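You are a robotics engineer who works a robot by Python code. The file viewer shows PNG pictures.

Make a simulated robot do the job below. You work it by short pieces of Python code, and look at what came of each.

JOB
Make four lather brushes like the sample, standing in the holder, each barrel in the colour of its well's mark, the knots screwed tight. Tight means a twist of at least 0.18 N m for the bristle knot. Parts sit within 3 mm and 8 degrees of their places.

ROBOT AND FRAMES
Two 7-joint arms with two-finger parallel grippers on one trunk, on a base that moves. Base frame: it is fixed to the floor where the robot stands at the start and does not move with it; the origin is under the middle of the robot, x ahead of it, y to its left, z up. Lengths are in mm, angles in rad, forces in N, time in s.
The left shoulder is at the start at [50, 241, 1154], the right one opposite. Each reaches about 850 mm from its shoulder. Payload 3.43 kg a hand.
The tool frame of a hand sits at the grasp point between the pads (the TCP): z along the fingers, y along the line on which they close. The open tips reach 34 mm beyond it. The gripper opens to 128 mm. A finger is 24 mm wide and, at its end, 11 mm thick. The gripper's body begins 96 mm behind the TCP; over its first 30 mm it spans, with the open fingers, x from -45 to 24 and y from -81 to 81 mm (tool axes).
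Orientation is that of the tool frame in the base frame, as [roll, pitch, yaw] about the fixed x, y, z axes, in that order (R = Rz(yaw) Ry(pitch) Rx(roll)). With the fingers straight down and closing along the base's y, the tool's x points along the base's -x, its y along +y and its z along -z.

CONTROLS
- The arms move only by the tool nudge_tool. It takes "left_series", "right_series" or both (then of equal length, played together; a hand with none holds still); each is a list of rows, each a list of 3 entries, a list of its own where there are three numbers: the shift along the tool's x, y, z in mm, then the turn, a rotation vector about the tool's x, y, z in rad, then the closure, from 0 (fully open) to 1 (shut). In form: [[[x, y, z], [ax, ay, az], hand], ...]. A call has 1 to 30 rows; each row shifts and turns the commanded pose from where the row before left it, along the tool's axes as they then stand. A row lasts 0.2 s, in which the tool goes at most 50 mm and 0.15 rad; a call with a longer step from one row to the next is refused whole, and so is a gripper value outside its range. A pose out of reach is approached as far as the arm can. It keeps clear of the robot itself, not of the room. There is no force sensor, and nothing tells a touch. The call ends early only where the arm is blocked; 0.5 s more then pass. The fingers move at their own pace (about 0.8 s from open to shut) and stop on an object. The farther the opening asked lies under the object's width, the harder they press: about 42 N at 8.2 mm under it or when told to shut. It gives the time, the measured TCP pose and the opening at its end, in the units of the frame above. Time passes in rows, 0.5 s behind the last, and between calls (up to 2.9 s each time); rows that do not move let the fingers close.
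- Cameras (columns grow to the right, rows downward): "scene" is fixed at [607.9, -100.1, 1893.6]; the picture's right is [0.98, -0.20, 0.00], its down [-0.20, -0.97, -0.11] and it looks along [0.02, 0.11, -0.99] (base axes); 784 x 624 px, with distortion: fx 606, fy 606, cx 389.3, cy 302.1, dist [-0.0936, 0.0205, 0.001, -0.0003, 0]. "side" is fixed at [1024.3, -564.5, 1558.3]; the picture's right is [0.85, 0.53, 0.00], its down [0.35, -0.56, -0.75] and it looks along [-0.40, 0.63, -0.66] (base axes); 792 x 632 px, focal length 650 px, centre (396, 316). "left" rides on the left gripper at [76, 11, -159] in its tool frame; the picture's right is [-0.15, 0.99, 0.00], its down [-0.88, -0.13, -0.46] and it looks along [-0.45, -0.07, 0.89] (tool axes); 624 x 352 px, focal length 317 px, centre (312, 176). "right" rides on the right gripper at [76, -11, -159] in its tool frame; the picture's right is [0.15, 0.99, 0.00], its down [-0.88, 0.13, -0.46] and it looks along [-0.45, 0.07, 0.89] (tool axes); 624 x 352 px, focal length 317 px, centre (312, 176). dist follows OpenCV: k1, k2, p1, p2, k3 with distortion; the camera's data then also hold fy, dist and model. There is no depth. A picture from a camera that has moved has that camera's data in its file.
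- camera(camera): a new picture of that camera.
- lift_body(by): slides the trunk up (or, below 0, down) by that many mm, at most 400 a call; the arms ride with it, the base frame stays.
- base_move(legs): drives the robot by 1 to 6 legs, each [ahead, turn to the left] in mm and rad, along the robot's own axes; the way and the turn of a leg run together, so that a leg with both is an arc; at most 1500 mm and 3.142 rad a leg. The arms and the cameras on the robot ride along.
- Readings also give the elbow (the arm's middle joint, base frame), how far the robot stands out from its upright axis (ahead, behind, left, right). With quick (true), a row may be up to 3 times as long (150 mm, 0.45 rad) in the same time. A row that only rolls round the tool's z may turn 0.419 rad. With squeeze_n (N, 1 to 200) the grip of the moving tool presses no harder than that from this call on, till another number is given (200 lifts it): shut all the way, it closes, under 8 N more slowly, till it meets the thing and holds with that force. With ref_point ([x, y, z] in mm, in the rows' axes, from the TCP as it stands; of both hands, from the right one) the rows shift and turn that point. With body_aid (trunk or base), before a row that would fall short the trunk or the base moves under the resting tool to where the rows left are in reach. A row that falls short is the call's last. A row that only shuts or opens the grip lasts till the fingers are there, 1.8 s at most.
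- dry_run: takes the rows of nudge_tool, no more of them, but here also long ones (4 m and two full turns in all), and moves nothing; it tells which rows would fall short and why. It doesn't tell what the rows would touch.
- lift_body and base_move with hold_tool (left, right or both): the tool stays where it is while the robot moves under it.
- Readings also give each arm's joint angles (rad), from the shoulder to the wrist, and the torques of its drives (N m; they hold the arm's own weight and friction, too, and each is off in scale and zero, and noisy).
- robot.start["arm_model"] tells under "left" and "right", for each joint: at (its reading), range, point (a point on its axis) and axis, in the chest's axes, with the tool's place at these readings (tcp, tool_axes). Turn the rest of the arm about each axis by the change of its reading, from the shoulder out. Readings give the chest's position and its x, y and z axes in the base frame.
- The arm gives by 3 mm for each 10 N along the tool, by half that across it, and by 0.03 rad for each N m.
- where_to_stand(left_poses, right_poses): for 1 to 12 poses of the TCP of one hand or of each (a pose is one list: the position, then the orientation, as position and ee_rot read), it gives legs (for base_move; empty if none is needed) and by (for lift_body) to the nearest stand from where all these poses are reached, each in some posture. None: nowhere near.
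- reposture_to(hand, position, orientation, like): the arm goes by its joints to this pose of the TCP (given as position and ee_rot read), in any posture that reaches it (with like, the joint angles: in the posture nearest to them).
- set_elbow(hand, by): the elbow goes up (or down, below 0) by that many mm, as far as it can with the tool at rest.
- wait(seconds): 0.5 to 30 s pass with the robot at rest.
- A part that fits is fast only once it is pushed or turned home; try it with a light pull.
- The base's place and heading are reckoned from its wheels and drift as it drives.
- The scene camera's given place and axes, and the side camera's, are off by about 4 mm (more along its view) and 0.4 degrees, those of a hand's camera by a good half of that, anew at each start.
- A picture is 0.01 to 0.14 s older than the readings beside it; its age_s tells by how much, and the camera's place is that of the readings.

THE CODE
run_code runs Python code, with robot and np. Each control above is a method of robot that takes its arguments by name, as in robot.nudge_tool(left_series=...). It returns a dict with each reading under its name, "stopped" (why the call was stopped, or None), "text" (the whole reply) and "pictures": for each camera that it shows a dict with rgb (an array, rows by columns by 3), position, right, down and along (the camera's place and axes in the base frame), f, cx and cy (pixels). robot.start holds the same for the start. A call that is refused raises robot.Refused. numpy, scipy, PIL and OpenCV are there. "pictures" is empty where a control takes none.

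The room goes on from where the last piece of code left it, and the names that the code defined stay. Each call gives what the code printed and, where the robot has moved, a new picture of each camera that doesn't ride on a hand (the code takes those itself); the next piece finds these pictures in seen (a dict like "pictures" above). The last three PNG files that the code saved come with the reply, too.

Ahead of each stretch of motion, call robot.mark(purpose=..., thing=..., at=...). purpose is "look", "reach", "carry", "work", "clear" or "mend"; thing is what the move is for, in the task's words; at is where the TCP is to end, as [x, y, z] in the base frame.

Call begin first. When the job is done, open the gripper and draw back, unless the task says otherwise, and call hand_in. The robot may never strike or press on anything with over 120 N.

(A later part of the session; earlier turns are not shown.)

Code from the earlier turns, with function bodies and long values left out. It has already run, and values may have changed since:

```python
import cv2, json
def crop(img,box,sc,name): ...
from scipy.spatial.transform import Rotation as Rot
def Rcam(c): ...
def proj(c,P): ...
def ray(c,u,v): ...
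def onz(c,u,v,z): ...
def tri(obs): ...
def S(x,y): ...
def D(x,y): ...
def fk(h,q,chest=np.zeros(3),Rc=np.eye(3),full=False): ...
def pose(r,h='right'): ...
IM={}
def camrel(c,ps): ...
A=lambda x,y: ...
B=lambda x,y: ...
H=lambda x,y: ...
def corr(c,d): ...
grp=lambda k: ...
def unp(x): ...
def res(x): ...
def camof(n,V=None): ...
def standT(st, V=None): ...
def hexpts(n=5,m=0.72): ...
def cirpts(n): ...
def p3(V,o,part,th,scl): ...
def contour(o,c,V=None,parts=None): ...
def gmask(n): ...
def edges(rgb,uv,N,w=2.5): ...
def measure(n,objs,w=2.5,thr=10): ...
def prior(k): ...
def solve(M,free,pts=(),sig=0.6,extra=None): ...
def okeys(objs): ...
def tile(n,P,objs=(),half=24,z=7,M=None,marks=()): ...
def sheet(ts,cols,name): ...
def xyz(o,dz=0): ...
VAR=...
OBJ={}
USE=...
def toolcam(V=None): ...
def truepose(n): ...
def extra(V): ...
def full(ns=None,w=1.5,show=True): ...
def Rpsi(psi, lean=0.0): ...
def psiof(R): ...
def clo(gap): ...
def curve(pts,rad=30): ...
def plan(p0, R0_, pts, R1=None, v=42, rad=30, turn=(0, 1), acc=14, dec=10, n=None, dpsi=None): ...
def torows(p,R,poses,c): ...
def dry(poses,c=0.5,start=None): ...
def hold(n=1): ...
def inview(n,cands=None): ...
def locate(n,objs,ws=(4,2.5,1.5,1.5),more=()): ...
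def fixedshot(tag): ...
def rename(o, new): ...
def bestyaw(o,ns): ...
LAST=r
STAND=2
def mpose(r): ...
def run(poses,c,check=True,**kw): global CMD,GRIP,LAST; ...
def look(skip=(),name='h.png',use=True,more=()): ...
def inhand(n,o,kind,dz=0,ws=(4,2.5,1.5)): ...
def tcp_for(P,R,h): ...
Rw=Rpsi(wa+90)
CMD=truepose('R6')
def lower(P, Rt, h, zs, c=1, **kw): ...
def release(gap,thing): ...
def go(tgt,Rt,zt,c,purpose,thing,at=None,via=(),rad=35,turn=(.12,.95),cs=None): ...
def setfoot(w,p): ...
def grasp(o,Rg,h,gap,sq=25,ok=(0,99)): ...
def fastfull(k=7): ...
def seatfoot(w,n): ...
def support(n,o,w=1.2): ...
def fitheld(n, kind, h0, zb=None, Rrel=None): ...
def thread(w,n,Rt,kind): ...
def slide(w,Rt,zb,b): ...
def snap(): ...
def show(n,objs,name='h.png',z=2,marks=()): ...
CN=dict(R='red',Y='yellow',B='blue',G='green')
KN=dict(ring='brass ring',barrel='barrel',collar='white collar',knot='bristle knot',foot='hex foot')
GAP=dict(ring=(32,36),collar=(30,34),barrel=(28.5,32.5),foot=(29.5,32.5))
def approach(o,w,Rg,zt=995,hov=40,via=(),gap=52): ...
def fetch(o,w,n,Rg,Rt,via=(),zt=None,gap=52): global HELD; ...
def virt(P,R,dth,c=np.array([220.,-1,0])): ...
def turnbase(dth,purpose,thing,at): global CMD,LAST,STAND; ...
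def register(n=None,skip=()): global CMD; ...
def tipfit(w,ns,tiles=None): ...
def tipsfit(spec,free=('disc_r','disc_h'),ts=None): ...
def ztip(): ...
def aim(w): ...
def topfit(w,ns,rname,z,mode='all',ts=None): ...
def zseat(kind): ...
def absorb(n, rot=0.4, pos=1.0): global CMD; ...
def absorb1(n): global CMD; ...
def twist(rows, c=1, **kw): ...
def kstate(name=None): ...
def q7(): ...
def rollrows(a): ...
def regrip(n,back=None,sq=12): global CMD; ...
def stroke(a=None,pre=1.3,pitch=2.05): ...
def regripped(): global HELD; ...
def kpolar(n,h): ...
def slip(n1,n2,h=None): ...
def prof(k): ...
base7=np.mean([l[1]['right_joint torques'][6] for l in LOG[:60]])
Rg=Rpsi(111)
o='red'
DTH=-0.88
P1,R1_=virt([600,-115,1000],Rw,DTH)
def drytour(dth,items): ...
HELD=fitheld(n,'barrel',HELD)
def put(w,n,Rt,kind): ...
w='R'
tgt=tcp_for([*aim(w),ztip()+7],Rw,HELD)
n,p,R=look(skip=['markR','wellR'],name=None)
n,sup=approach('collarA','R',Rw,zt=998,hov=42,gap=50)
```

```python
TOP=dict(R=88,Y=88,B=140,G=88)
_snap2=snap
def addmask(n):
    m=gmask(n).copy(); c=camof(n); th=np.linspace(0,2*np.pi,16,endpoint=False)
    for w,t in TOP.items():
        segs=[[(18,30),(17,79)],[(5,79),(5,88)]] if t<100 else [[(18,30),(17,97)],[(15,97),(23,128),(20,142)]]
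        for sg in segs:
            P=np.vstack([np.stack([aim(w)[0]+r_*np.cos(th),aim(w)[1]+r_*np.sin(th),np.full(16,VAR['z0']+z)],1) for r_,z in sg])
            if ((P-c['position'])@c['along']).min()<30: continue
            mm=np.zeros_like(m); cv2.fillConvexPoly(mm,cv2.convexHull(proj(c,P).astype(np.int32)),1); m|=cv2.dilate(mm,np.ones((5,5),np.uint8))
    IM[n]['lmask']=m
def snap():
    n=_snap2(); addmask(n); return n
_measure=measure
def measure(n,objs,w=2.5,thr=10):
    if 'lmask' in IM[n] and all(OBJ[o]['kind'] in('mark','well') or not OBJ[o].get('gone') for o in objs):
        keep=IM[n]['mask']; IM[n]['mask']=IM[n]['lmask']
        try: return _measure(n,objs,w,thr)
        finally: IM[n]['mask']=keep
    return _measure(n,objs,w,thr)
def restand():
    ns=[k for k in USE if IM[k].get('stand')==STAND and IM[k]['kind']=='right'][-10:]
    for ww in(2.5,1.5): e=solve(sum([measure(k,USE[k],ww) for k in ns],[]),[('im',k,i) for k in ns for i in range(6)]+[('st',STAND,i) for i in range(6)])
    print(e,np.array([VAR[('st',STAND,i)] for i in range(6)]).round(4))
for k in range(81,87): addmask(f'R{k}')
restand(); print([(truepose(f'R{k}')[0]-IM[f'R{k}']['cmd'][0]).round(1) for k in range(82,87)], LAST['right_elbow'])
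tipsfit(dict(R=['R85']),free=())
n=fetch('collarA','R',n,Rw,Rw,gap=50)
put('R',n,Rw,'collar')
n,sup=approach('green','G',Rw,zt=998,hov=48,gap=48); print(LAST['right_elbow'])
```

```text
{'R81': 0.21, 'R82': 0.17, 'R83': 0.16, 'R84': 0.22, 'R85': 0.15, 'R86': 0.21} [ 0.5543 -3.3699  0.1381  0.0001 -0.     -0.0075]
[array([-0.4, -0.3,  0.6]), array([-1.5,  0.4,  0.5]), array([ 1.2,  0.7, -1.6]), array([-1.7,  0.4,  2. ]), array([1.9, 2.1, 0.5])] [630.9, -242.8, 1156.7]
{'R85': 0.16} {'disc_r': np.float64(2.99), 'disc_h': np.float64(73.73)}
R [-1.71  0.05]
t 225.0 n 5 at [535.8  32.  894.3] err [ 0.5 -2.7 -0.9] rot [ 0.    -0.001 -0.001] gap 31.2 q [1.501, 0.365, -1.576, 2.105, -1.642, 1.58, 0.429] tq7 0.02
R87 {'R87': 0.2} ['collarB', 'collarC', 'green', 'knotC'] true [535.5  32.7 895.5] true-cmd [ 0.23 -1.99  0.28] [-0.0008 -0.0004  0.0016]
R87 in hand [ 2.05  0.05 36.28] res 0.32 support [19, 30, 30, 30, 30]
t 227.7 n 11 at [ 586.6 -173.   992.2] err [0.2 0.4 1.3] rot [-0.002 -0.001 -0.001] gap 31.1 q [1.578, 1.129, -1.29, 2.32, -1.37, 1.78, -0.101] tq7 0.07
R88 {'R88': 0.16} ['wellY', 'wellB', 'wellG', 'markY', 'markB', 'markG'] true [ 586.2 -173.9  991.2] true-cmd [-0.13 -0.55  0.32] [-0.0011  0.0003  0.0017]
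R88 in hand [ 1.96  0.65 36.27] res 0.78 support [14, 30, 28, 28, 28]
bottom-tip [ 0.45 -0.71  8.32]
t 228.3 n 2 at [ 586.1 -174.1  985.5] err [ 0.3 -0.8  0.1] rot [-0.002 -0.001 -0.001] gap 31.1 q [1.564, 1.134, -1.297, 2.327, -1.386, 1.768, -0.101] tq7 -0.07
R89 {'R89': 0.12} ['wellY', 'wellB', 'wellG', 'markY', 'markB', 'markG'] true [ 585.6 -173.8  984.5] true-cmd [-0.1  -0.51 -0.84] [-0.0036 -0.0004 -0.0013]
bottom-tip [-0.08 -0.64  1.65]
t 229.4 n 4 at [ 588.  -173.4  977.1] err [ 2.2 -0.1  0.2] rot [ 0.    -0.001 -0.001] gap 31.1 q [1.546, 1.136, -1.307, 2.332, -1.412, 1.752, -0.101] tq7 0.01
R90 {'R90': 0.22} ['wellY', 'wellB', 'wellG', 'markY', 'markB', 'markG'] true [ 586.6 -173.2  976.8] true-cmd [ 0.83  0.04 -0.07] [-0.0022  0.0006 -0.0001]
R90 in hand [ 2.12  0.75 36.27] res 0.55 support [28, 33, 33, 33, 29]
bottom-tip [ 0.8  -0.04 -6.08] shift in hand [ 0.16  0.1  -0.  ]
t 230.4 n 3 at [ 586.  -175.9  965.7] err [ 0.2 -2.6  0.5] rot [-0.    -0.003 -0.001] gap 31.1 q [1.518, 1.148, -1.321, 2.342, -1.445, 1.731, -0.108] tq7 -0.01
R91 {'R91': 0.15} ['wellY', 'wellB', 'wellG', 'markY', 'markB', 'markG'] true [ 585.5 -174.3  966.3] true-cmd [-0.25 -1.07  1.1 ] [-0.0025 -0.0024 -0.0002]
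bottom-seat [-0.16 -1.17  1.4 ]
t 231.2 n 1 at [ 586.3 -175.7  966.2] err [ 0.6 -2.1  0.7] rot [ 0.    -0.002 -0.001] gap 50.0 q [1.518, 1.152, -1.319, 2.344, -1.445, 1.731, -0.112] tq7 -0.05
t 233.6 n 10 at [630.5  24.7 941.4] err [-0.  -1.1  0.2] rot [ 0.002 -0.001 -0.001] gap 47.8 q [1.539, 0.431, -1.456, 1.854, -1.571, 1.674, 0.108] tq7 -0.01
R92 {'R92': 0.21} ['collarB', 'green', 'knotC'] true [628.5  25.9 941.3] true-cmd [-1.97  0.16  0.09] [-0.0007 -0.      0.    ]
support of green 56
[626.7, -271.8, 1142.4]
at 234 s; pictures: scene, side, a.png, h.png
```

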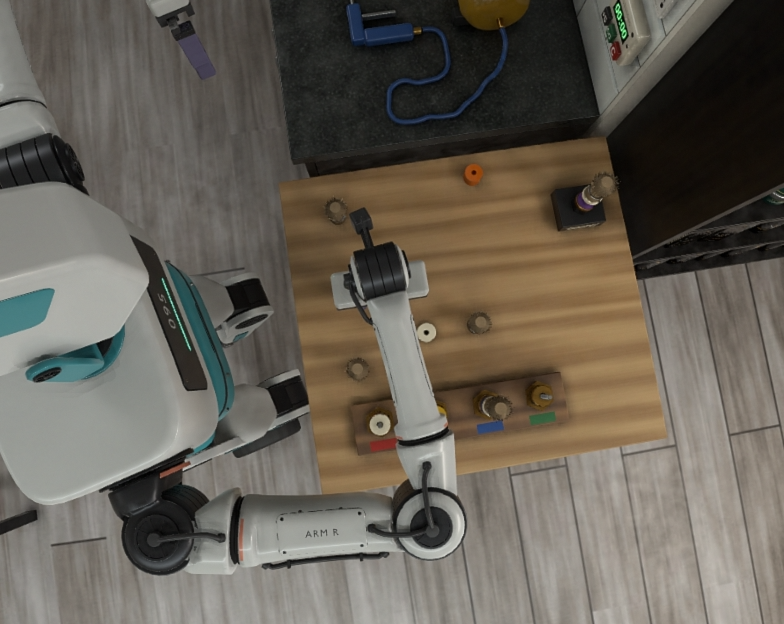

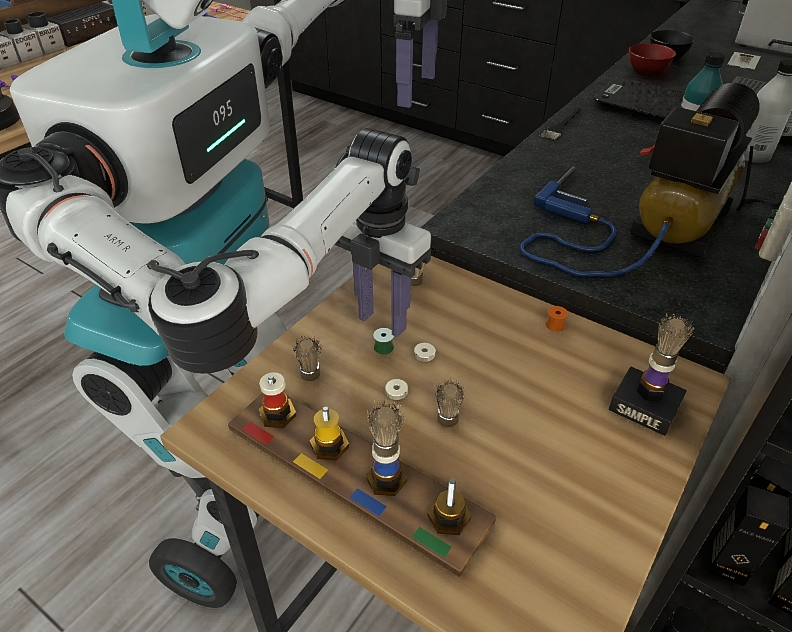

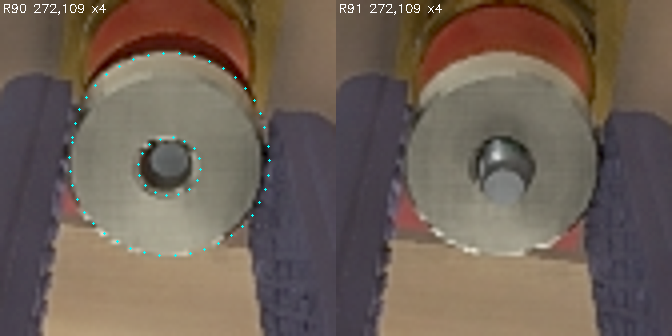

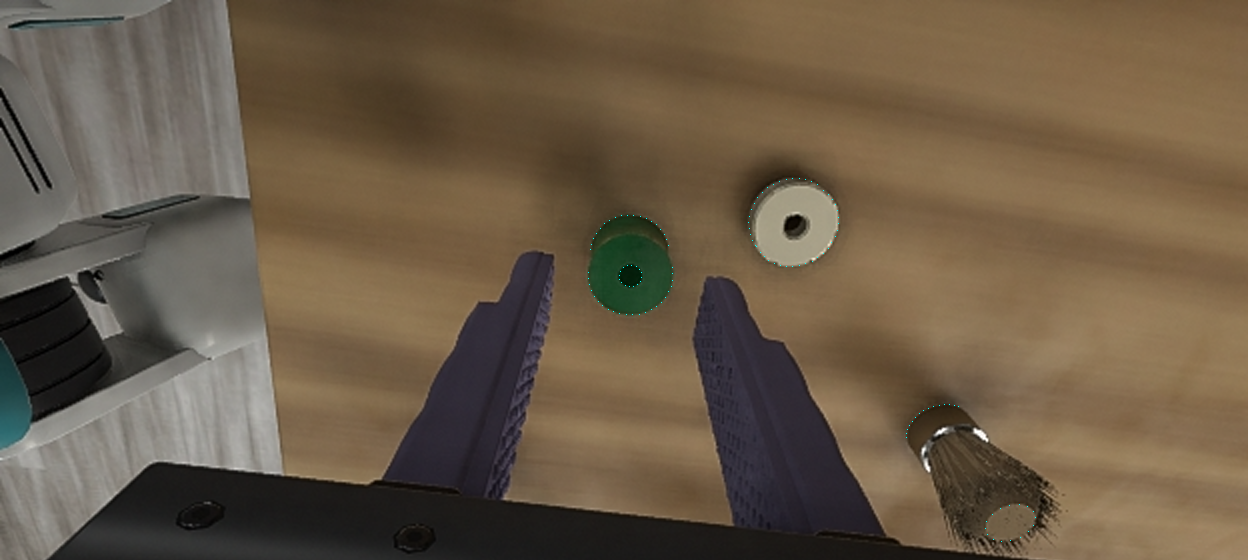

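```python
n=fetch('green','G',n,Rw,Rw,gap=48,via=[[850,-75,1000]],zt=1000)
put('G',n,Rw,'barrel')
n,sup=approach('collarC','G',Rw,zt=998,hov=42,gap=50,via=[[850,-75,998]]); print(LAST['right_elbow'])
```

```text
t 235.8 n 5 at [630.9  23.6 896.6] err [ 0.4 -2.1  0.4] rot [ 0.002  0.001 -0.001] gap 30.5 q [1.475, 0.44, -1.532, 1.852, -1.655, 1.59, 0.099] tq7 0.0
R93 {'R93': 0.24} ['collarB', 'knotC'] true [629.6  24.7 896.2] true-cmd [-0.84 -1.03 -0.  ] [ 0.0001  0.0009 -0.0007]
R93 in hand [ 0.99  0.18 37.  ] res 0.18 support [45, 45, 45, 45, 45]
t 239.1 n 14 at [ 858.8 -187.   991. ] err [ 1.3 -1.9 -0.6] rot [0.001 0.002 0.   ] gap 30.5 q [1.635, 0.665, -1.433, 1.079, -1.609, 1.752, -0.895] tq7 0.11
R94 {'R94': 0.11} ['wellY', 'wellB', 'markR', 'markY', 'markB'] true [ 857.9 -186.   991.5] true-cmd [ 0.4  -0.96 -0.12] [0.0008 0.0003 0.0003]
R94 in hand [ 0.99  0.17 36.99] res 0.24 support [47, 47, 47, 47, 47]
bottom-tip [ 0.38 -0.93  7.89]
t 239.9 n 2 at [ 858.1 -185.8  985.8] err [ 0.6 -0.7 -0.3] rot [ 0.001  0.003 -0.003] gap 30.5 q [1.627, 0.663, -1.435, 1.082, -1.611, 1.744, -0.892] tq7 0.07
R95 {'R95': 0.1} ['wellY', 'wellB', 'markY', 'markB'] true [ 857.9 -185.1  986.3] true-cmd [ 0.44 -0.07  0.17] [0.0001 0.0011 0.0002]
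bottom-tip [ 0.4  -0.06  2.67]
t 241.2 n 4 at [ 859.1 -184.9  977. ] err [ 1.6  0.2 -0.6] rot [ 0.001  0.003 -0.003] gap 30.5 q [1.611, 0.668, -1.436, 1.089, -1.614, 1.726, -0.892] tq7 -0.03
R96 {'R96': 0.14} ['wellY', 'wellB', 'markY', 'markB'] true [ 858.4 -185.7  976.3] true-cmd [ 0.9  -0.59 -1.26] [ 0.0001  0.0019 -0.0011]
R96 in hand [ 1.01  0.19 36.99] res 0.23 support [45, 45, 45, 45, 45]
bottom-tip [ 0.83 -0.59 -7.26] shift in hand [ 0.02  0.02 -0.  ]
t 242.6 n 5 at [ 856.4 -185.3  941. ] err [-1.1 -0.2  1.3] rot [ 0.001  0.002 -0.003] gap 30.5 q [1.546, 0.684, -1.449, 1.117, -1.634, 1.658, -0.881] tq7 0.0
R97 {'R97': 0.13} ['wellY', 'wellB', 'markY', 'markB'] true [ 857.  -186.1  939.7] true-cmd [-0.47 -0.99  0.04] [ 0.0008 -0.0001 -0.001 ]
bottom-seat [-0.46 -0.97  0.34]
t 243.3 n 1 at [ 856.3 -185.4  941. ] err [-1.   0.   1.3] rot [ 0.001  0.002 -0.003] gap 50.7 q [1.546, 0.684, -1.449, 1.119, -1.634, 1.658, -0.881] tq7 -0.06
t 246.1 n 12 at [693.5 -39.4 936.8] err [-1.8  1.3  1.6] rot [ 0.001  0.002 -0.003] gap 50.7 q [1.517, 0.613, -1.45, 1.772, -1.597, 1.665, -0.154] tq7 -0.01
R98 {'R98': 0.21} ['collarB', 'collarC', 'knotA', 'knotC'] true [693.4 -39.2 935.7] true-cmd [-1.97  1.45  0.47] [ 0.0031  0.0012 -0.0019]
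support of collarC 31
[614.0, -326.3, 1144.8]
at 246 s; pictures: scene, side, a.png, h.png
```

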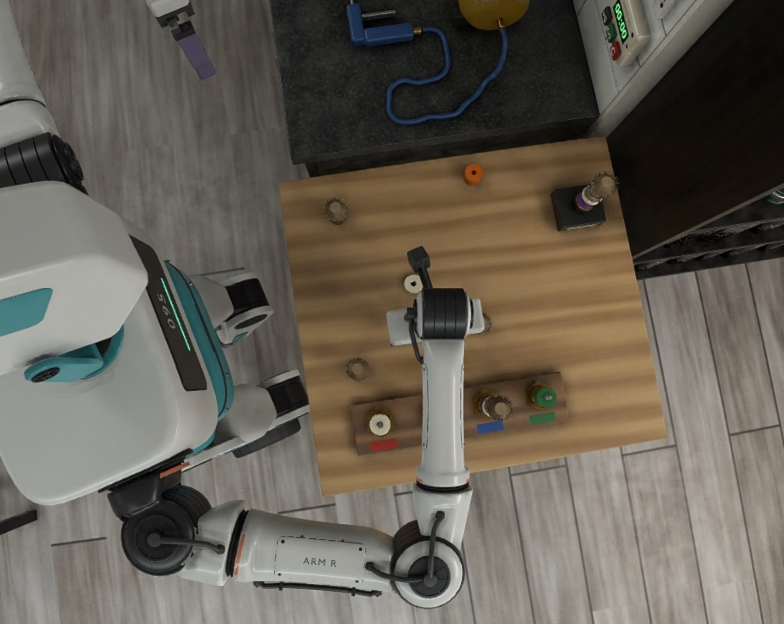

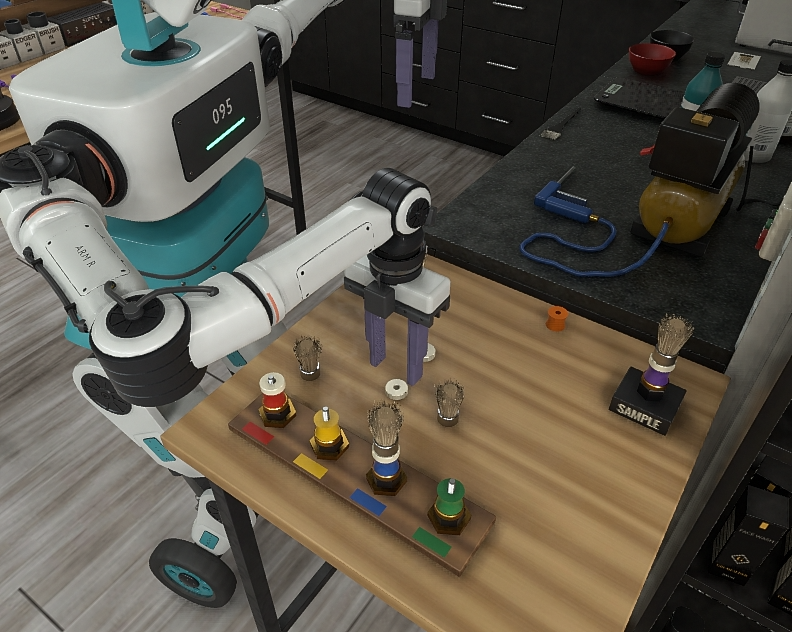

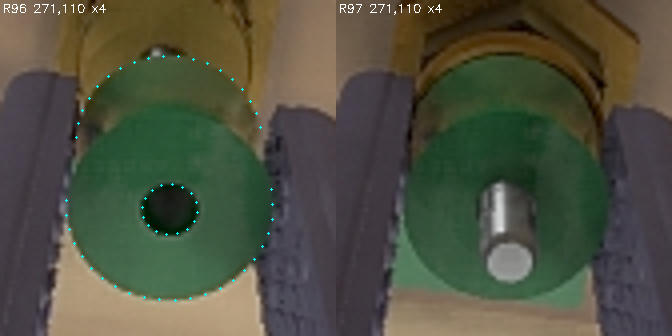

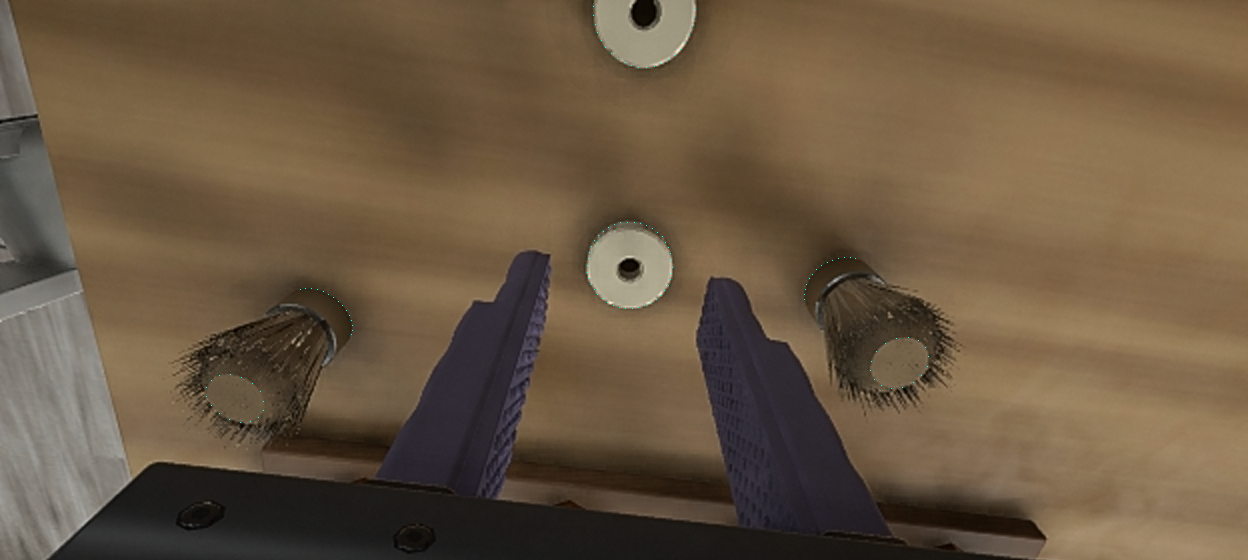

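```python
VAR[('footG','x')],VAR[('footG','y')]=xyz('wellG')[:2]+[-.5,-.3]
n=fetch('collarC','G',n,Rw,Rw,gap=50,via=[[850,-75,1000]],zt=1000)
put('G',n,Rw,'collar')
Rg=Rpsi(130)
def go(tgt,Rt,zt,c,purpose,thing,at=None,via=(),rad=35,turn=(.12,.95),dpsi=None):
    pts=[]
    if zt>CMD[0][2]+3: pts.append([*CMD[0][:2],zt])
    pts+=list(via)
    if zt>tgt[2]+3: pts.append([*tgt[:2],zt])
    ps=plan(*CMD,pts+[tgt],Rt,rad=rad,turn=turn,dpsi=dpsi)
    robot.mark(purpose=purpose,thing=thing,at=list(map(float,tgt if at is None else at)))
    return run(ps,c)
n,sup=approach('knotC','G',Rg,zt=996,hov=72,gap=60,via=[[850,-90,996]]); print(LAST['right_elbow'])
```

```text
t 248.5 n 5 at [695.6 -40.  896. ] err [0.3 0.6 0.8] rot [ 0.001  0.002 -0.003] gap 31.3 q [1.449, 0.616, -1.489, 1.766, -1.667, 1.599, -0.166] tq7 0.01
R99 {'R99': 0.26} ['knotA', 'knotC'] true [694.9 -40.4 895.8] true-cmd [-0.46  0.25  0.58] [ 0.0012  0.0001 -0.0018]
R99 in hand [-0.29 -0.19 36.58] res 0.7 support [13, 35, 34, 35, 31]
t 252.1 n 12 at [ 859.  -185.4  993. ] err [ 1.1 -1.1  1.8] rot [ 0.001  0.002 -0.003] gap 31.3 q [1.628, 0.66, -1.415, 1.073, -1.621, 1.759, -0.897] tq7 0.02
R100 {'R100': 0.13} ['wellY', 'wellB', 'markR', 'markY', 'markB'] true [ 858.9 -185.2  993. ] true-cmd [ 0.97 -0.89  1.8 ] [ 0.0013 -0.0013  0.0001]
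R100 in hand [-0.32  0.38 36.58] res 0.73 support [17, 31, 31, 31, 29]
bottom-tip [ 1.58 -0.91  9.81]
t 252.8 n 2 at [ 859.1 -183.7  985.3] err [ 1.8  0.5 -0.4] rot [ 0.001  0.002 -0.003] gap 31.3 q [1.614, 0.665, -1.417, 1.091, -1.623, 1.745, -0.887] tq7 -0.02
R101 {'R101': 0.14} ['wellY', 'wellB', 'markY', 'markB'] true [ 857.  -184.1  985.2] true-cmd [-0.28  0.1  -0.47] [ 0.0019 -0.0035 -0.0004]
bottom-tip [-0.15  0.17  2.03]
t 254.0 n 4 at [ 859.9 -183.4  977.5] err [2.6 0.8 0.3] rot [ 0.001  0.002 -0.003] gap 31.3 q [1.602, 0.661, -1.421, 1.082, -1.628, 1.731, -0.892] tq7 -0.02
R102 {'R102': 0.15} ['wellY', 'wellB', 'markY', 'markB'] true [ 859.2 -183.8  977.5] true-cmd [1.91 0.42 0.27] [ 0.0008 -0.0006 -0.0006]
R102 in hand [-0.22  0.1  36.58] res 0.66 support [24, 31, 31, 31, 21]
bottom-tip [ 1.94  0.45 -5.73] shift in hand [ 0.1  -0.28 -0.  ]
t 254.8 n 3 at [ 857.5 -182.5  966.1] err [0.2 1.7 0.6] rot [ 0.002 -0.003 -0.001] gap 31.3 q [1.581, 0.672, -1.422, 1.107, -1.634, 1.71, -0.88] tq7 -0.02
R103 {'R103': 0.1} ['wellY', 'wellB', 'markY', 'markB'] true [ 857.5 -183.1  966.1] true-cmd [0.17 1.11 0.63] [-0.0002 -0.001  -0.0016]
bottom-seat [0.21 1.1  0.93]
t 255.6 n 1 at [ 857.5 -182.5  966. ] err [0.1 1.4 0.4] rot [ 0.002 -0.003 -0.001] gap 50.5 q [1.581, 0.672, -1.422, 1.107, -1.634, 1.71, -0.88] tq7 0.01
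t 257.9 n 9 at [778.4 -43.8 963.5] err [-2.4  1.4 -1.7] rot [0.002 0.001 0.002] gap 60.2 q [1.576, 0.51, -1.44, 1.381, -1.59, 1.702, -1.19] tq7 0.03
R104 {'R104': 0.16} ['wellR', 'wellY', 'knotC', 'markY'] true [779.1 -44.1 963.5] true-cmd [-1.82  1.16 -1.65] [ 0.0006 -0.0006  0.0032]
support of knotC 26
[621.9, -298.8, 1164.0]
at 258 s; pictures: scene, side, a.png, h.png
```

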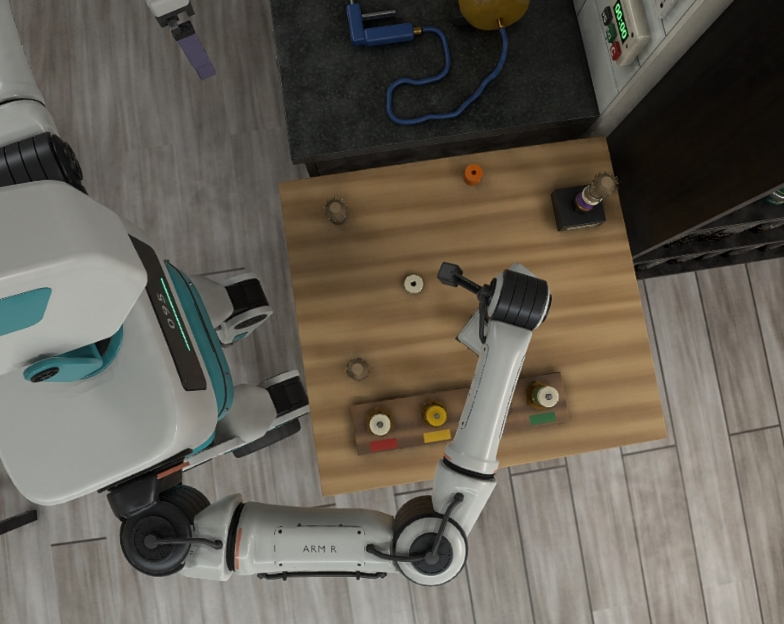

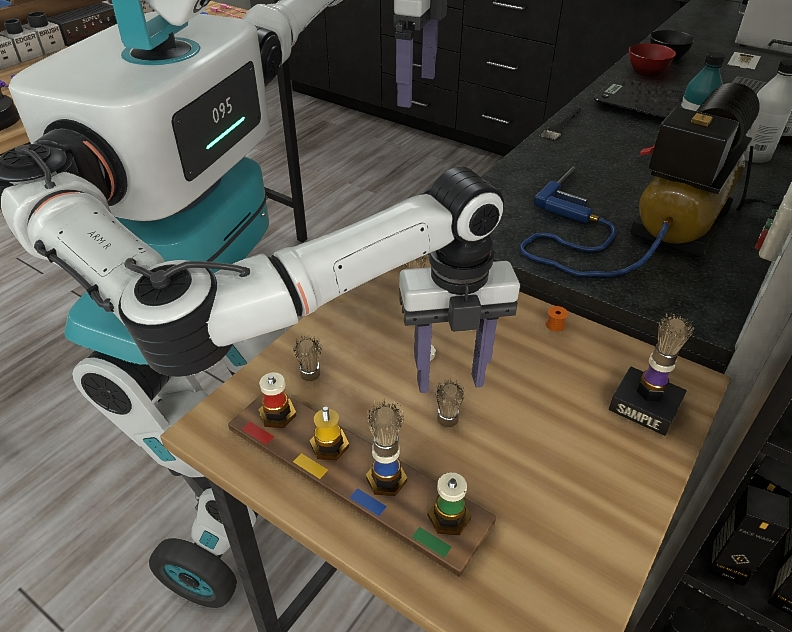

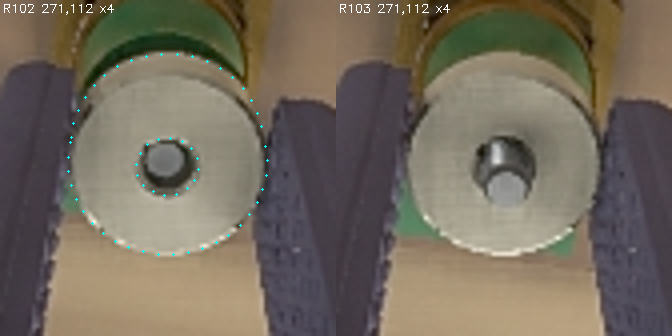

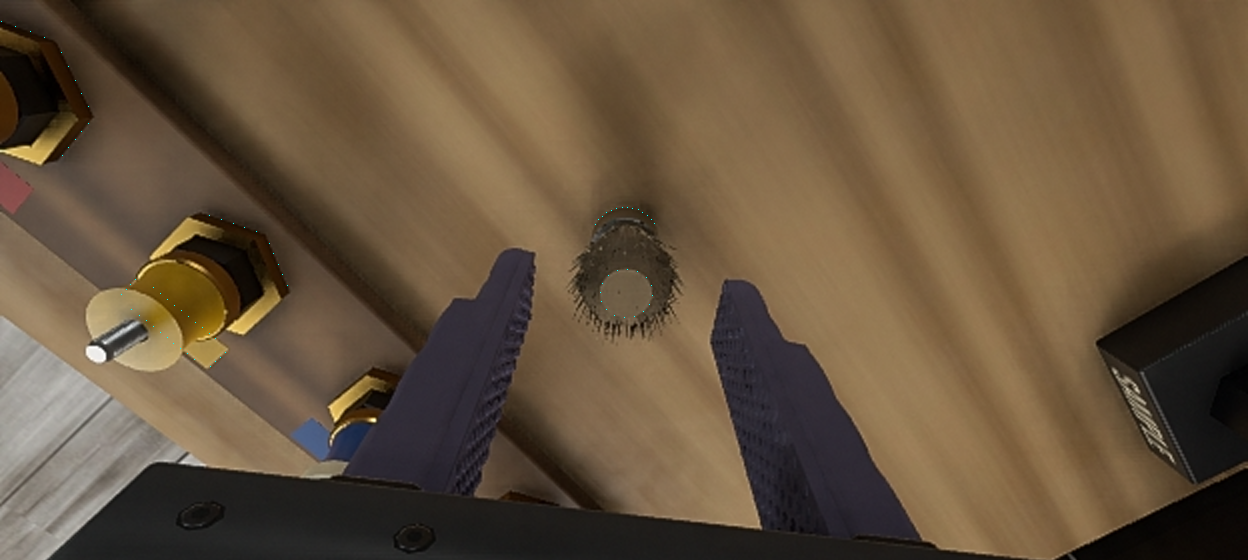

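```python
def knoton(o,n,Rg,psi,via=(),zt=None):
    global HELD
    absorb(n,pos=.6); grasp(o,Rg,38,60,sq=18,ok=(35,40))
    n=snap(); ob=[k for k in inview(n) if k!=o]; M=measure(n,ob,3)
    if sum(len(m[3]) for m in M)>12: locate(n,ob,ws=(3,2,1.5))
    p,R=truepose(n); HELD=fitheld(n,'knot',R.T@(xyz(o)-p)*[1,0,1],VAR['z0']); OBJ[o]['gone']=True
    Rk=Rpsi(psi); P=aim(w); zt_=ztip(); tgt=tcp_for([*P,zt_+7],Rk,HELD)
    go(tgt,Rk,zt or tgt[2]+6,1,'carry',f'bristle knot onto the {CN[w]} brush',at=tcp_for([*P,zt_],Rk,HELD),rad=40,turn=(.05,.95),via=via)
    n,p,R=look(name=None); h=fitheld(n,'knot',HELD); assert np.linalg.norm(h-HELD)<1.; HELD=h; print('bottom-tip',(p+R@h-[*P,zt_]).round(2))
    absorb1(n); lower(P,Rk,HELD,[zt_+4.5,zt_+2.2])
    n,p,R=look(name=None); e=p+R@HELD-[*P,zt_]; print('bottom-tip',e.round(2)); absorb(n,pos=.8,rot=.1); assert np.hypot(*e[:2])<2.6
    lower(P,Rk,HELD,[zt_+.7,zt_-1,zt_-3])
    n,b=kstate(); t1=tile(n,b+[0,0,10],['held'],half=50,z=4)
    assert b[2]-zseat('knot')<7.6 and np.hypot(*(b[:2]-P))<2.2
    absorb(n,pos=.3,rot=.1)
    robot.mark(purpose='work',thing=f'screw the bristle knot onto the {CN[w]} brush',at=(CMD[0]-[0,0,6]).tolist())
    a0=q7(); stroke(pre=1.,pitch=1.5,sq=12); TURN[w]=q7()-a0
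    n2,b=kstate(); slip(n,n2); sheet([t1,tile(n2,b+[0,0,10],['held'],half=50,z=4)],2,'a.png'); return n2,b
def stroke(a=None,pre=1.3,pitch=1.5,sq=None):
    a=2.8-q7() if a is None else a; adv=pitch*a/2/np.pi
    k=int(np.ceil((a-.42)/2/.41)); m=(a-.42)/2/k
    twist([(pre+adv*.4,.14)]+[(0,m)]*k+[(adv*.6,.14)]+[(0,m)]*k+[(0,.14)],**({'squeeze_n':sq} if sq else {}))
TURN={}; w='G'
VAR[('footG','x')],VAR[('footG','y')]=xyz('wellG')[:2]+[-.1,.3]
n,b=knoton('knotC',n,Rg,195,via=[[852,-90,998]],zt=998); KB=b.copy()
```

```text
t 260.9 n 6 at [783.6 -46.3 897.7] err [ 2.7 -1.1  0.5] rot [0.001 0.002 0.002] gap 37.1 q [1.471, 0.513, -1.485, 1.375, -1.662, 1.59, -1.203] tq7 -0.01
R105 in hand [ 0.96  0.29 39.24] res 0.24 support [5, 17, 17, 17, 2]
t 263.4 n 11 at [ 860.6 -184.4  994.6] err [ 1.6 -0.3  1.8] rot [-0.001  0.002 -0.003] gap 37.1 q [1.639, 0.651, -1.436, 1.059, -1.609, 1.752, -2.78] tq7 -0.01
R106 {'R106': 0.27} ['wellB', 'wellG', 'markG'] true [ 860.3 -184.7  994.6] true-cmd [ 1.24 -0.64  1.8 ] [-0.0004  0.0017 -0.0027]
R106 in hand [ 0.77  0.2  39.24] res 0.24 support [4, 23, 23, 23, 7]
bottom-tip [ 1.39 -0.68  8.81]
t 264.2 n 2 at [ 858.2 -183.5  986.5] err [-0.6  0.6 -1.5] rot [ 0.     0.001 -0.006] gap 37.1 q [1.627, 0.658, -1.438, 1.075, -1.611, 1.74, -2.77] tq7 0.0
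R107 {'R107': 0.33} ['wellB', 'wellG', 'markG'] true [ 858.9 -184.4  986.2] true-cmd [ 0.1  -0.3  -1.87] [-0.0012  0.0012 -0.0057]
bottom-tip [ 0.05 -0.35  0.33]
t 265.1 n 3 at [ 859.1 -183.8  982.7] err [ 0.3  0.3 -0.1] rot [0.    0.001 0.003] gap 37.1 q [1.62, 0.66, -1.438, 1.077, -1.613, 1.733, -2.779] tq7 -0.02
R108 {'R108': 0.27} ['wellB', 'wellG', 'markG'] true [ 858.7 -184.2  983.8] true-cmd [-0.07 -0.17  0.93] [0.0005 0.0024 0.0051]
R108 in hand [ 0.77  0.14 39.24] res 0.2 support [4, 22, 22, 22, 18]
knot above collar 6.13 side [-0.16 -0.15] press 0.93 psi 195.3
t 268.9 n 17 at [ 859.  -184.1  981.4] err [0.2 0.  0.6] rot [0.002 0.001 0.006] gap 36.8 q [1.587, 0.654, -1.37, 1.079, -1.658, 1.765, 2.8] tq7 -0.02
R109 {'R109': 0.24} ['collarB', 'wellY', 'wellB', 'wellG', 'markB', 'markG'] true [ 858.7 -184.   982.1] true-cmd [-0.12  0.08  1.29] [0.0005 0.0016 0.0069]
R109 in hand [ 0.71  0.14 39.24] res 0.25 support [8, 24, 24, 16, 16]
knot above collar 4.44 side [-0.01 -0.46] press 1.29 psi 235.8
knot turned in the hand by 0 deg; match 0.41 at zero 0.41 noise 0.06
at 269 s; pictures: scene, side, a.png
```

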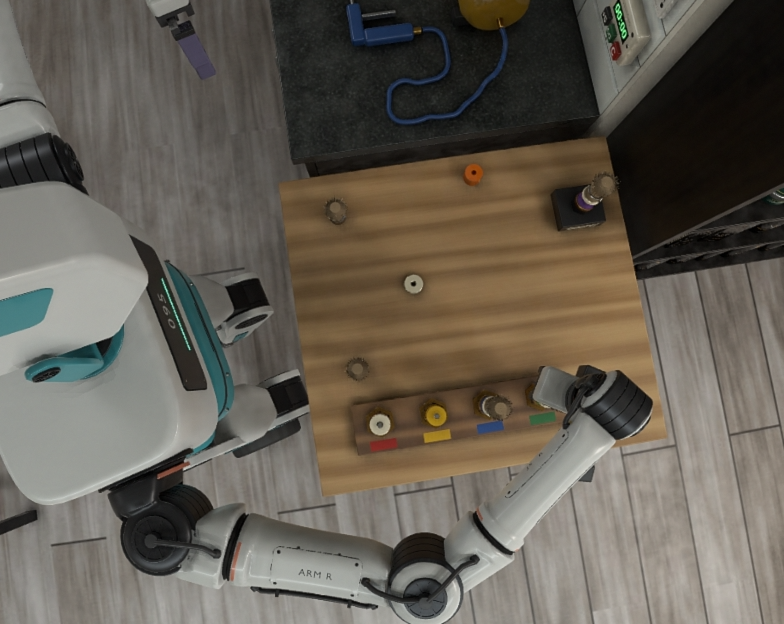

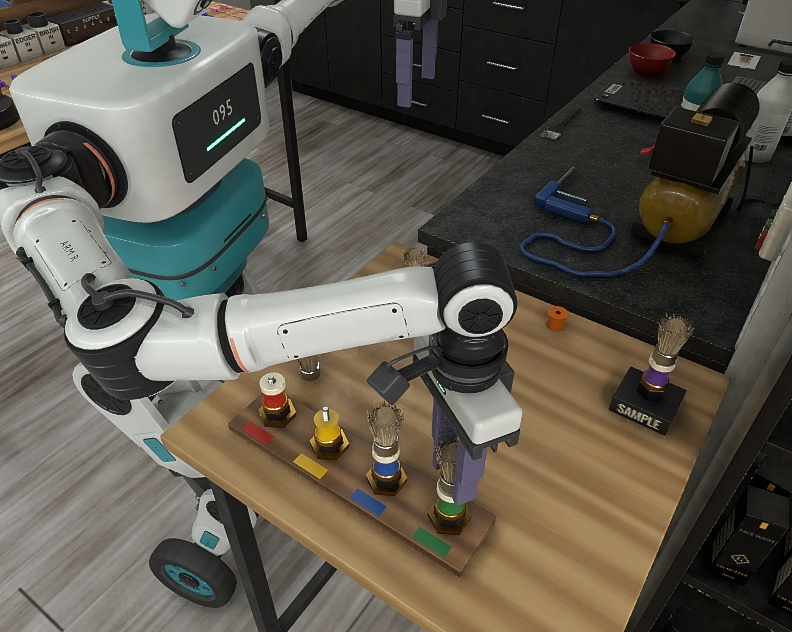

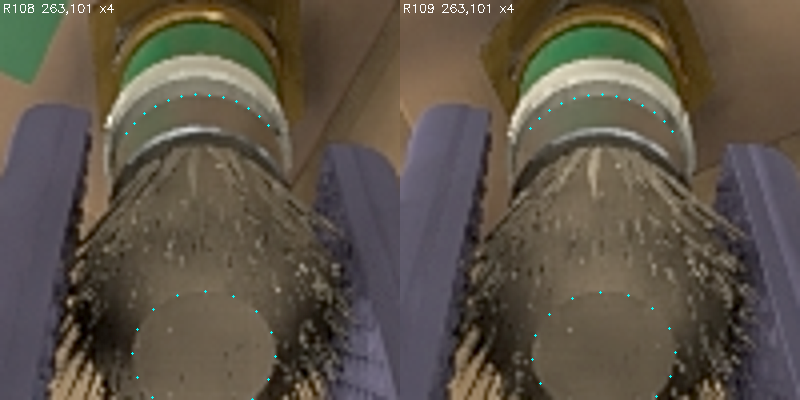

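```python
import io,contextlib
def quiet(f,*a,**k):
    with contextlib.redirect_stdout(io.StringIO()): return f(*a,**k)
def tq(): return LAST['right_joint torques'][6]-base7
def report(tag,n1):
    global KB
    n,b=quiet(kstate); sl,c=quiet(slip,n1,n); p,R=truepose(n); lag=Rot.from_matrix(R@CMD[1].T).as_rotvec()[2]
    print(f"{tag}: turn {TURN[w]:.2f} q7 {q7()} over collar {b[2]-zseat('knot'):.2f} side {(b[:2]-aim(w)).round(1)} press {p[2]-CMD[0][2]:.1f} torque {tq():.2f} lag {lag:.4f} match0 {c[0]:.2f} best {sl} {c.max():.2f} gap {LAST['right_finger_gap']} elbow {LAST['right_elbow'][2]}")
    KB=b.copy(); KB[2]=max(KB[2],zseat('knot')); return n,c[0]
def screw(n,total=25.0):
    # free strokes under a light grip, then the last bit under a firmer one
    while True:
        left=total-TURN[w]; last=left<4.6
        quiet(regrip,n,back=min(q7()+2.8,left+1.6) if last else None,sq=22 if last else 12); n1=quiet(regripped); absorb(n1,pos=.5,rot=.2)
        a0=q7(); quiet(stroke,a=max(left,.9) if last else None,pre=1.2); TURN[w]+=q7()-a0
        n,m=report('last' if last else 'stroke',n1)
        if last or m<.15 or tq()>.2: return n,m
def tighten(n,step=.2,most=7,sq=24):
    robot.mark(purpose='work',thing=f'tighten the bristle knot of the {CN[w]} brush',at=CMD[0].tolist())
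    for i in range(most):
        if tq()>.31: return n,True
        if q7()+step>2.95: break
        s_=step if tq()<.15 else .1
        a0=q7(); quiet(twist,[(.05,s_/2),(0,s_/2)],squeeze_n=sq); TURN[w]+=q7()-a0; n,m=report('tighten',n)
    return n,tq()>.31
n,m=screw(n)
```

```text
stroke: turn 11.18 q7 2.806 over collar 2.79 side [1. 1.] press 1.6 torque 0.11 lag -0.0006 match0 0.32 best 0 0.32 gap 37.6 elbow 1166.5
stroke: turn 16.81 q7 2.815 over collar 1.30 side [0.3 0.4] press 0.9 torque 0.04 lag -0.0019 match0 0.32 best 0 0.32 gap 37.3 elbow 1166.3
stroke: turn 22.42 q7 2.803 over collar -0.05 side [0.8 1.1] press 1.3 torque 0.15 lag 0.0021 match0 0.31 best 0 0.31 gap 36.9 elbow 1160.7
last: turn 25.00 q7 1.19 over collar -0.69 side [-1.2 -0.1] press 1.0 torque 0.17 lag 0.0066 match0 0.21 best 0 0.21 gap 36.4 elbow 1167.3
at 304 s; pictures: scene, side
```

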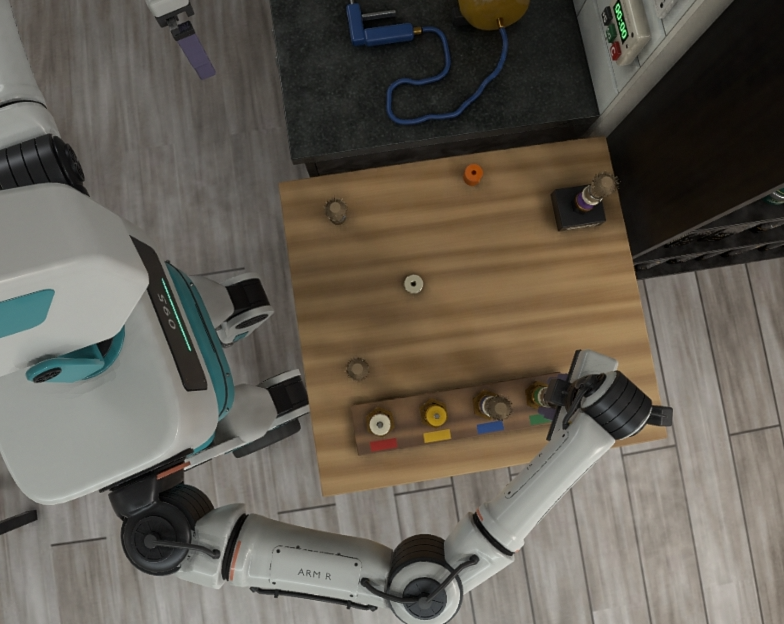

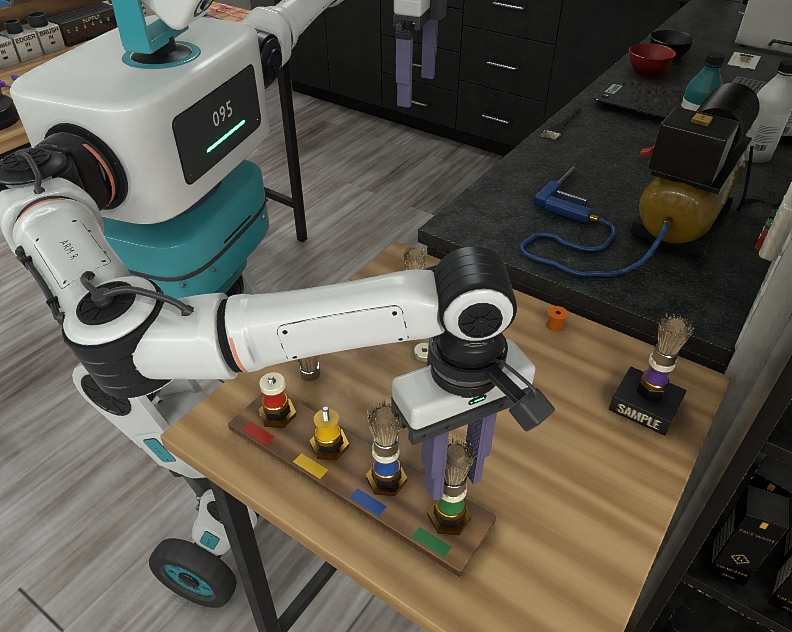

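```python
n,ok=tighten(n); print(ok)
```

```text
tighten: turn 25.10 q7 1.293 over collar -0.18 side [-1.2  0.3] press 1.5 torque 0.12 lag 0.0052 match0 0.43 best 0 0.43 gap 36.2 elbow 1167.3
tighten: turn 25.30 q7 1.494 over collar -0.62 side [-1.5  1.1] press 1.1 torque 0.20 lag 0.0063 match0 0.38 best 0 0.38 gap 36.2 elbow 1162.5
tighten: turn 25.40 q7 1.592 over collar 0.18 side [-0.9  1.7] press 2.0 torque 0.29 lag 0.0081 match0 0.50 best 0 0.50 gap 36.2 elbow 1163.7
tighten: turn 25.49 q7 1.686 over collar 0.12 side [-0.9  2. ] press 2.0 torque 0.23 lag 0.0149 match0 0.49 best 0 0.49 gap 36.2 elbow 1165.4
tighten: turn 25.59 q7 1.782 over collar -0.76 side [-0.9  2.1] press 1.2 torque 0.45 lag 0.0172 match0 0.53 best 0 0.53 gap 36.2 elbow 1162.9
True
at 308 s; pictures: scene, side
```

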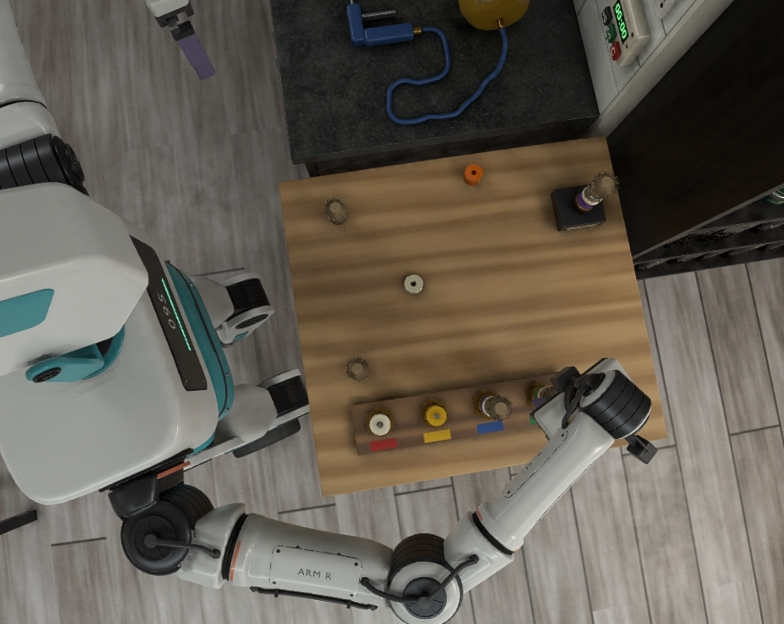

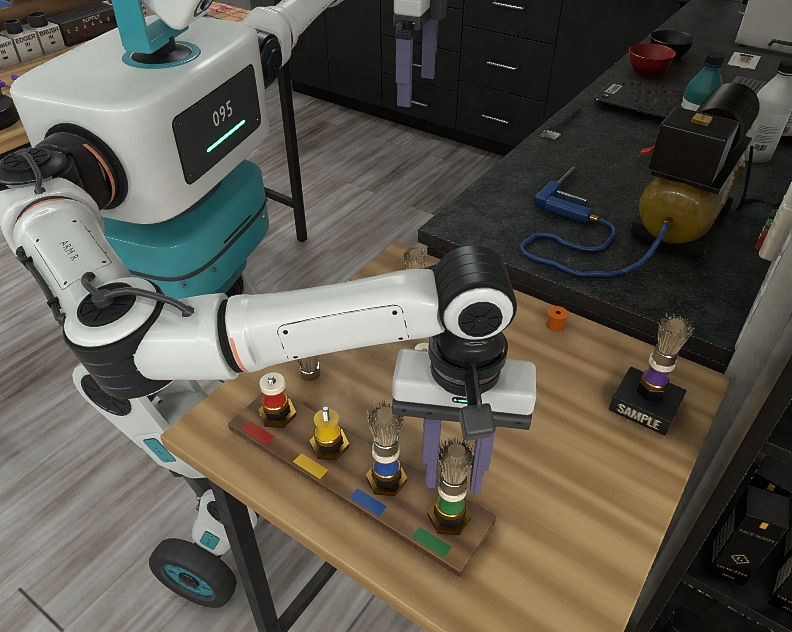

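```python
absorb(n,pos=.3,rot=0); TOP['G']=140
release(56,'finished green brush')
go(xyz('collarB',34+42),Rw,1050,clo(54),'reach','white collar for the yellow brush',at=xyz('collarB',36),turn=(.03,.97),rad=22)
n,p,R=look(); sup=support(n,'collarB'); print(sup); assert sup>20
tipsfit(dict(Y=['R94','R95','R100','R101','R104']),free=())
n=fetch('collarB','Y',n,Rw,Rw,gap=54)
tipsfit(dict(R=[n]),free=())
put('Y',n,Rw,'collar')
```

```text
t 309.3 n 1 at [ 859.9 -183.6  976.7] err [ 1.6 -0.1 -0.4] rot [0.001 0.002 0.01 ] gap 56.3 q [1.6, 0.654, -1.407, 1.075, -1.634, 1.744, 1.789] tq7 0.05
t 314.1 n 23 at [690.5  44.8 934.6] err [-0.6 -0.7 -0.6] rot [-0.001  0.001  0.   ] gap 54.5 q [1.614, 0.351, -1.573, 1.574, -1.531, 1.587, -0.087] tq7 0.0
R123 {'R123': 0.24} ['collarB'] true [689.8  45.2 933.9] true-cmd [-1.24 -0.24 -1.27] [-0.0036 -0.0007  0.0018]
32.26523164116222
{'R100': 0.11, 'R101': 0.18, 'R104': 0.18, 'R94': 0.18, 'R95': 0.2} {'disc_r': np.float64(2.99), 'disc_h': np.float64(73.73)}
Y [-0.14 -0.75]
t 316.7 n 5 at [690.7  47.  895.1] err [-0.3  1.5 -0.1] rot [ 0.002 -0.002  0.001] gap 31.9 q [1.55, 0.347, -1.613, 1.573, -1.592, 1.52, -0.087] tq7 -0.01
R124 {} [] true [691.   47.3 895.7] true-cmd [-0.08  1.81  0.48] [ 0.0026 -0.0025  0.0015]
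R124 in hand [-2.22 -0.31 36.47] res 0.57 support [21, 33, 33, 32, 26]
t 319.2 n 11 at [ 678.3 -173.2  991.3] err [0.  0.8 0.2] rot [ 0.003 -0.001  0.001] gap 31.9 q [1.696, 1.035, -1.475, 1.979, -1.429, 1.728, -0.354] tq7 0.08
R125 {'R125': 0.1} ['wellR', 'wellB', 'wellG', 'markR', 'markB', 'markG'] true [ 677.9 -174.4  991.6] true-cmd [-0.4  -0.33  0.49] [ 0.0014 -0.0005  0.0004]
R125 in hand [-2.1   0.51 36.47] res 0.71 support [14, 30, 30, 31, 31]
Traceback (most recent call last):
  File "code73", line 7, in <module>
    n=fetch('collarB','Y',n,Rw,Rw,gap=54)
  File "code33", line 35, in fetch
    n,p,R=look(skip=['mark'+w,'well'+w],name=None); h=fitheld(n,kind,HELD); assert np.linalg.norm(h-HELD)<.8; HELD=h
                                                                                   ^^^^^^^^^^^^^^^^^^^^^^^^^
AssertionError
at 319 s; pictures: scene, side, h.png
```

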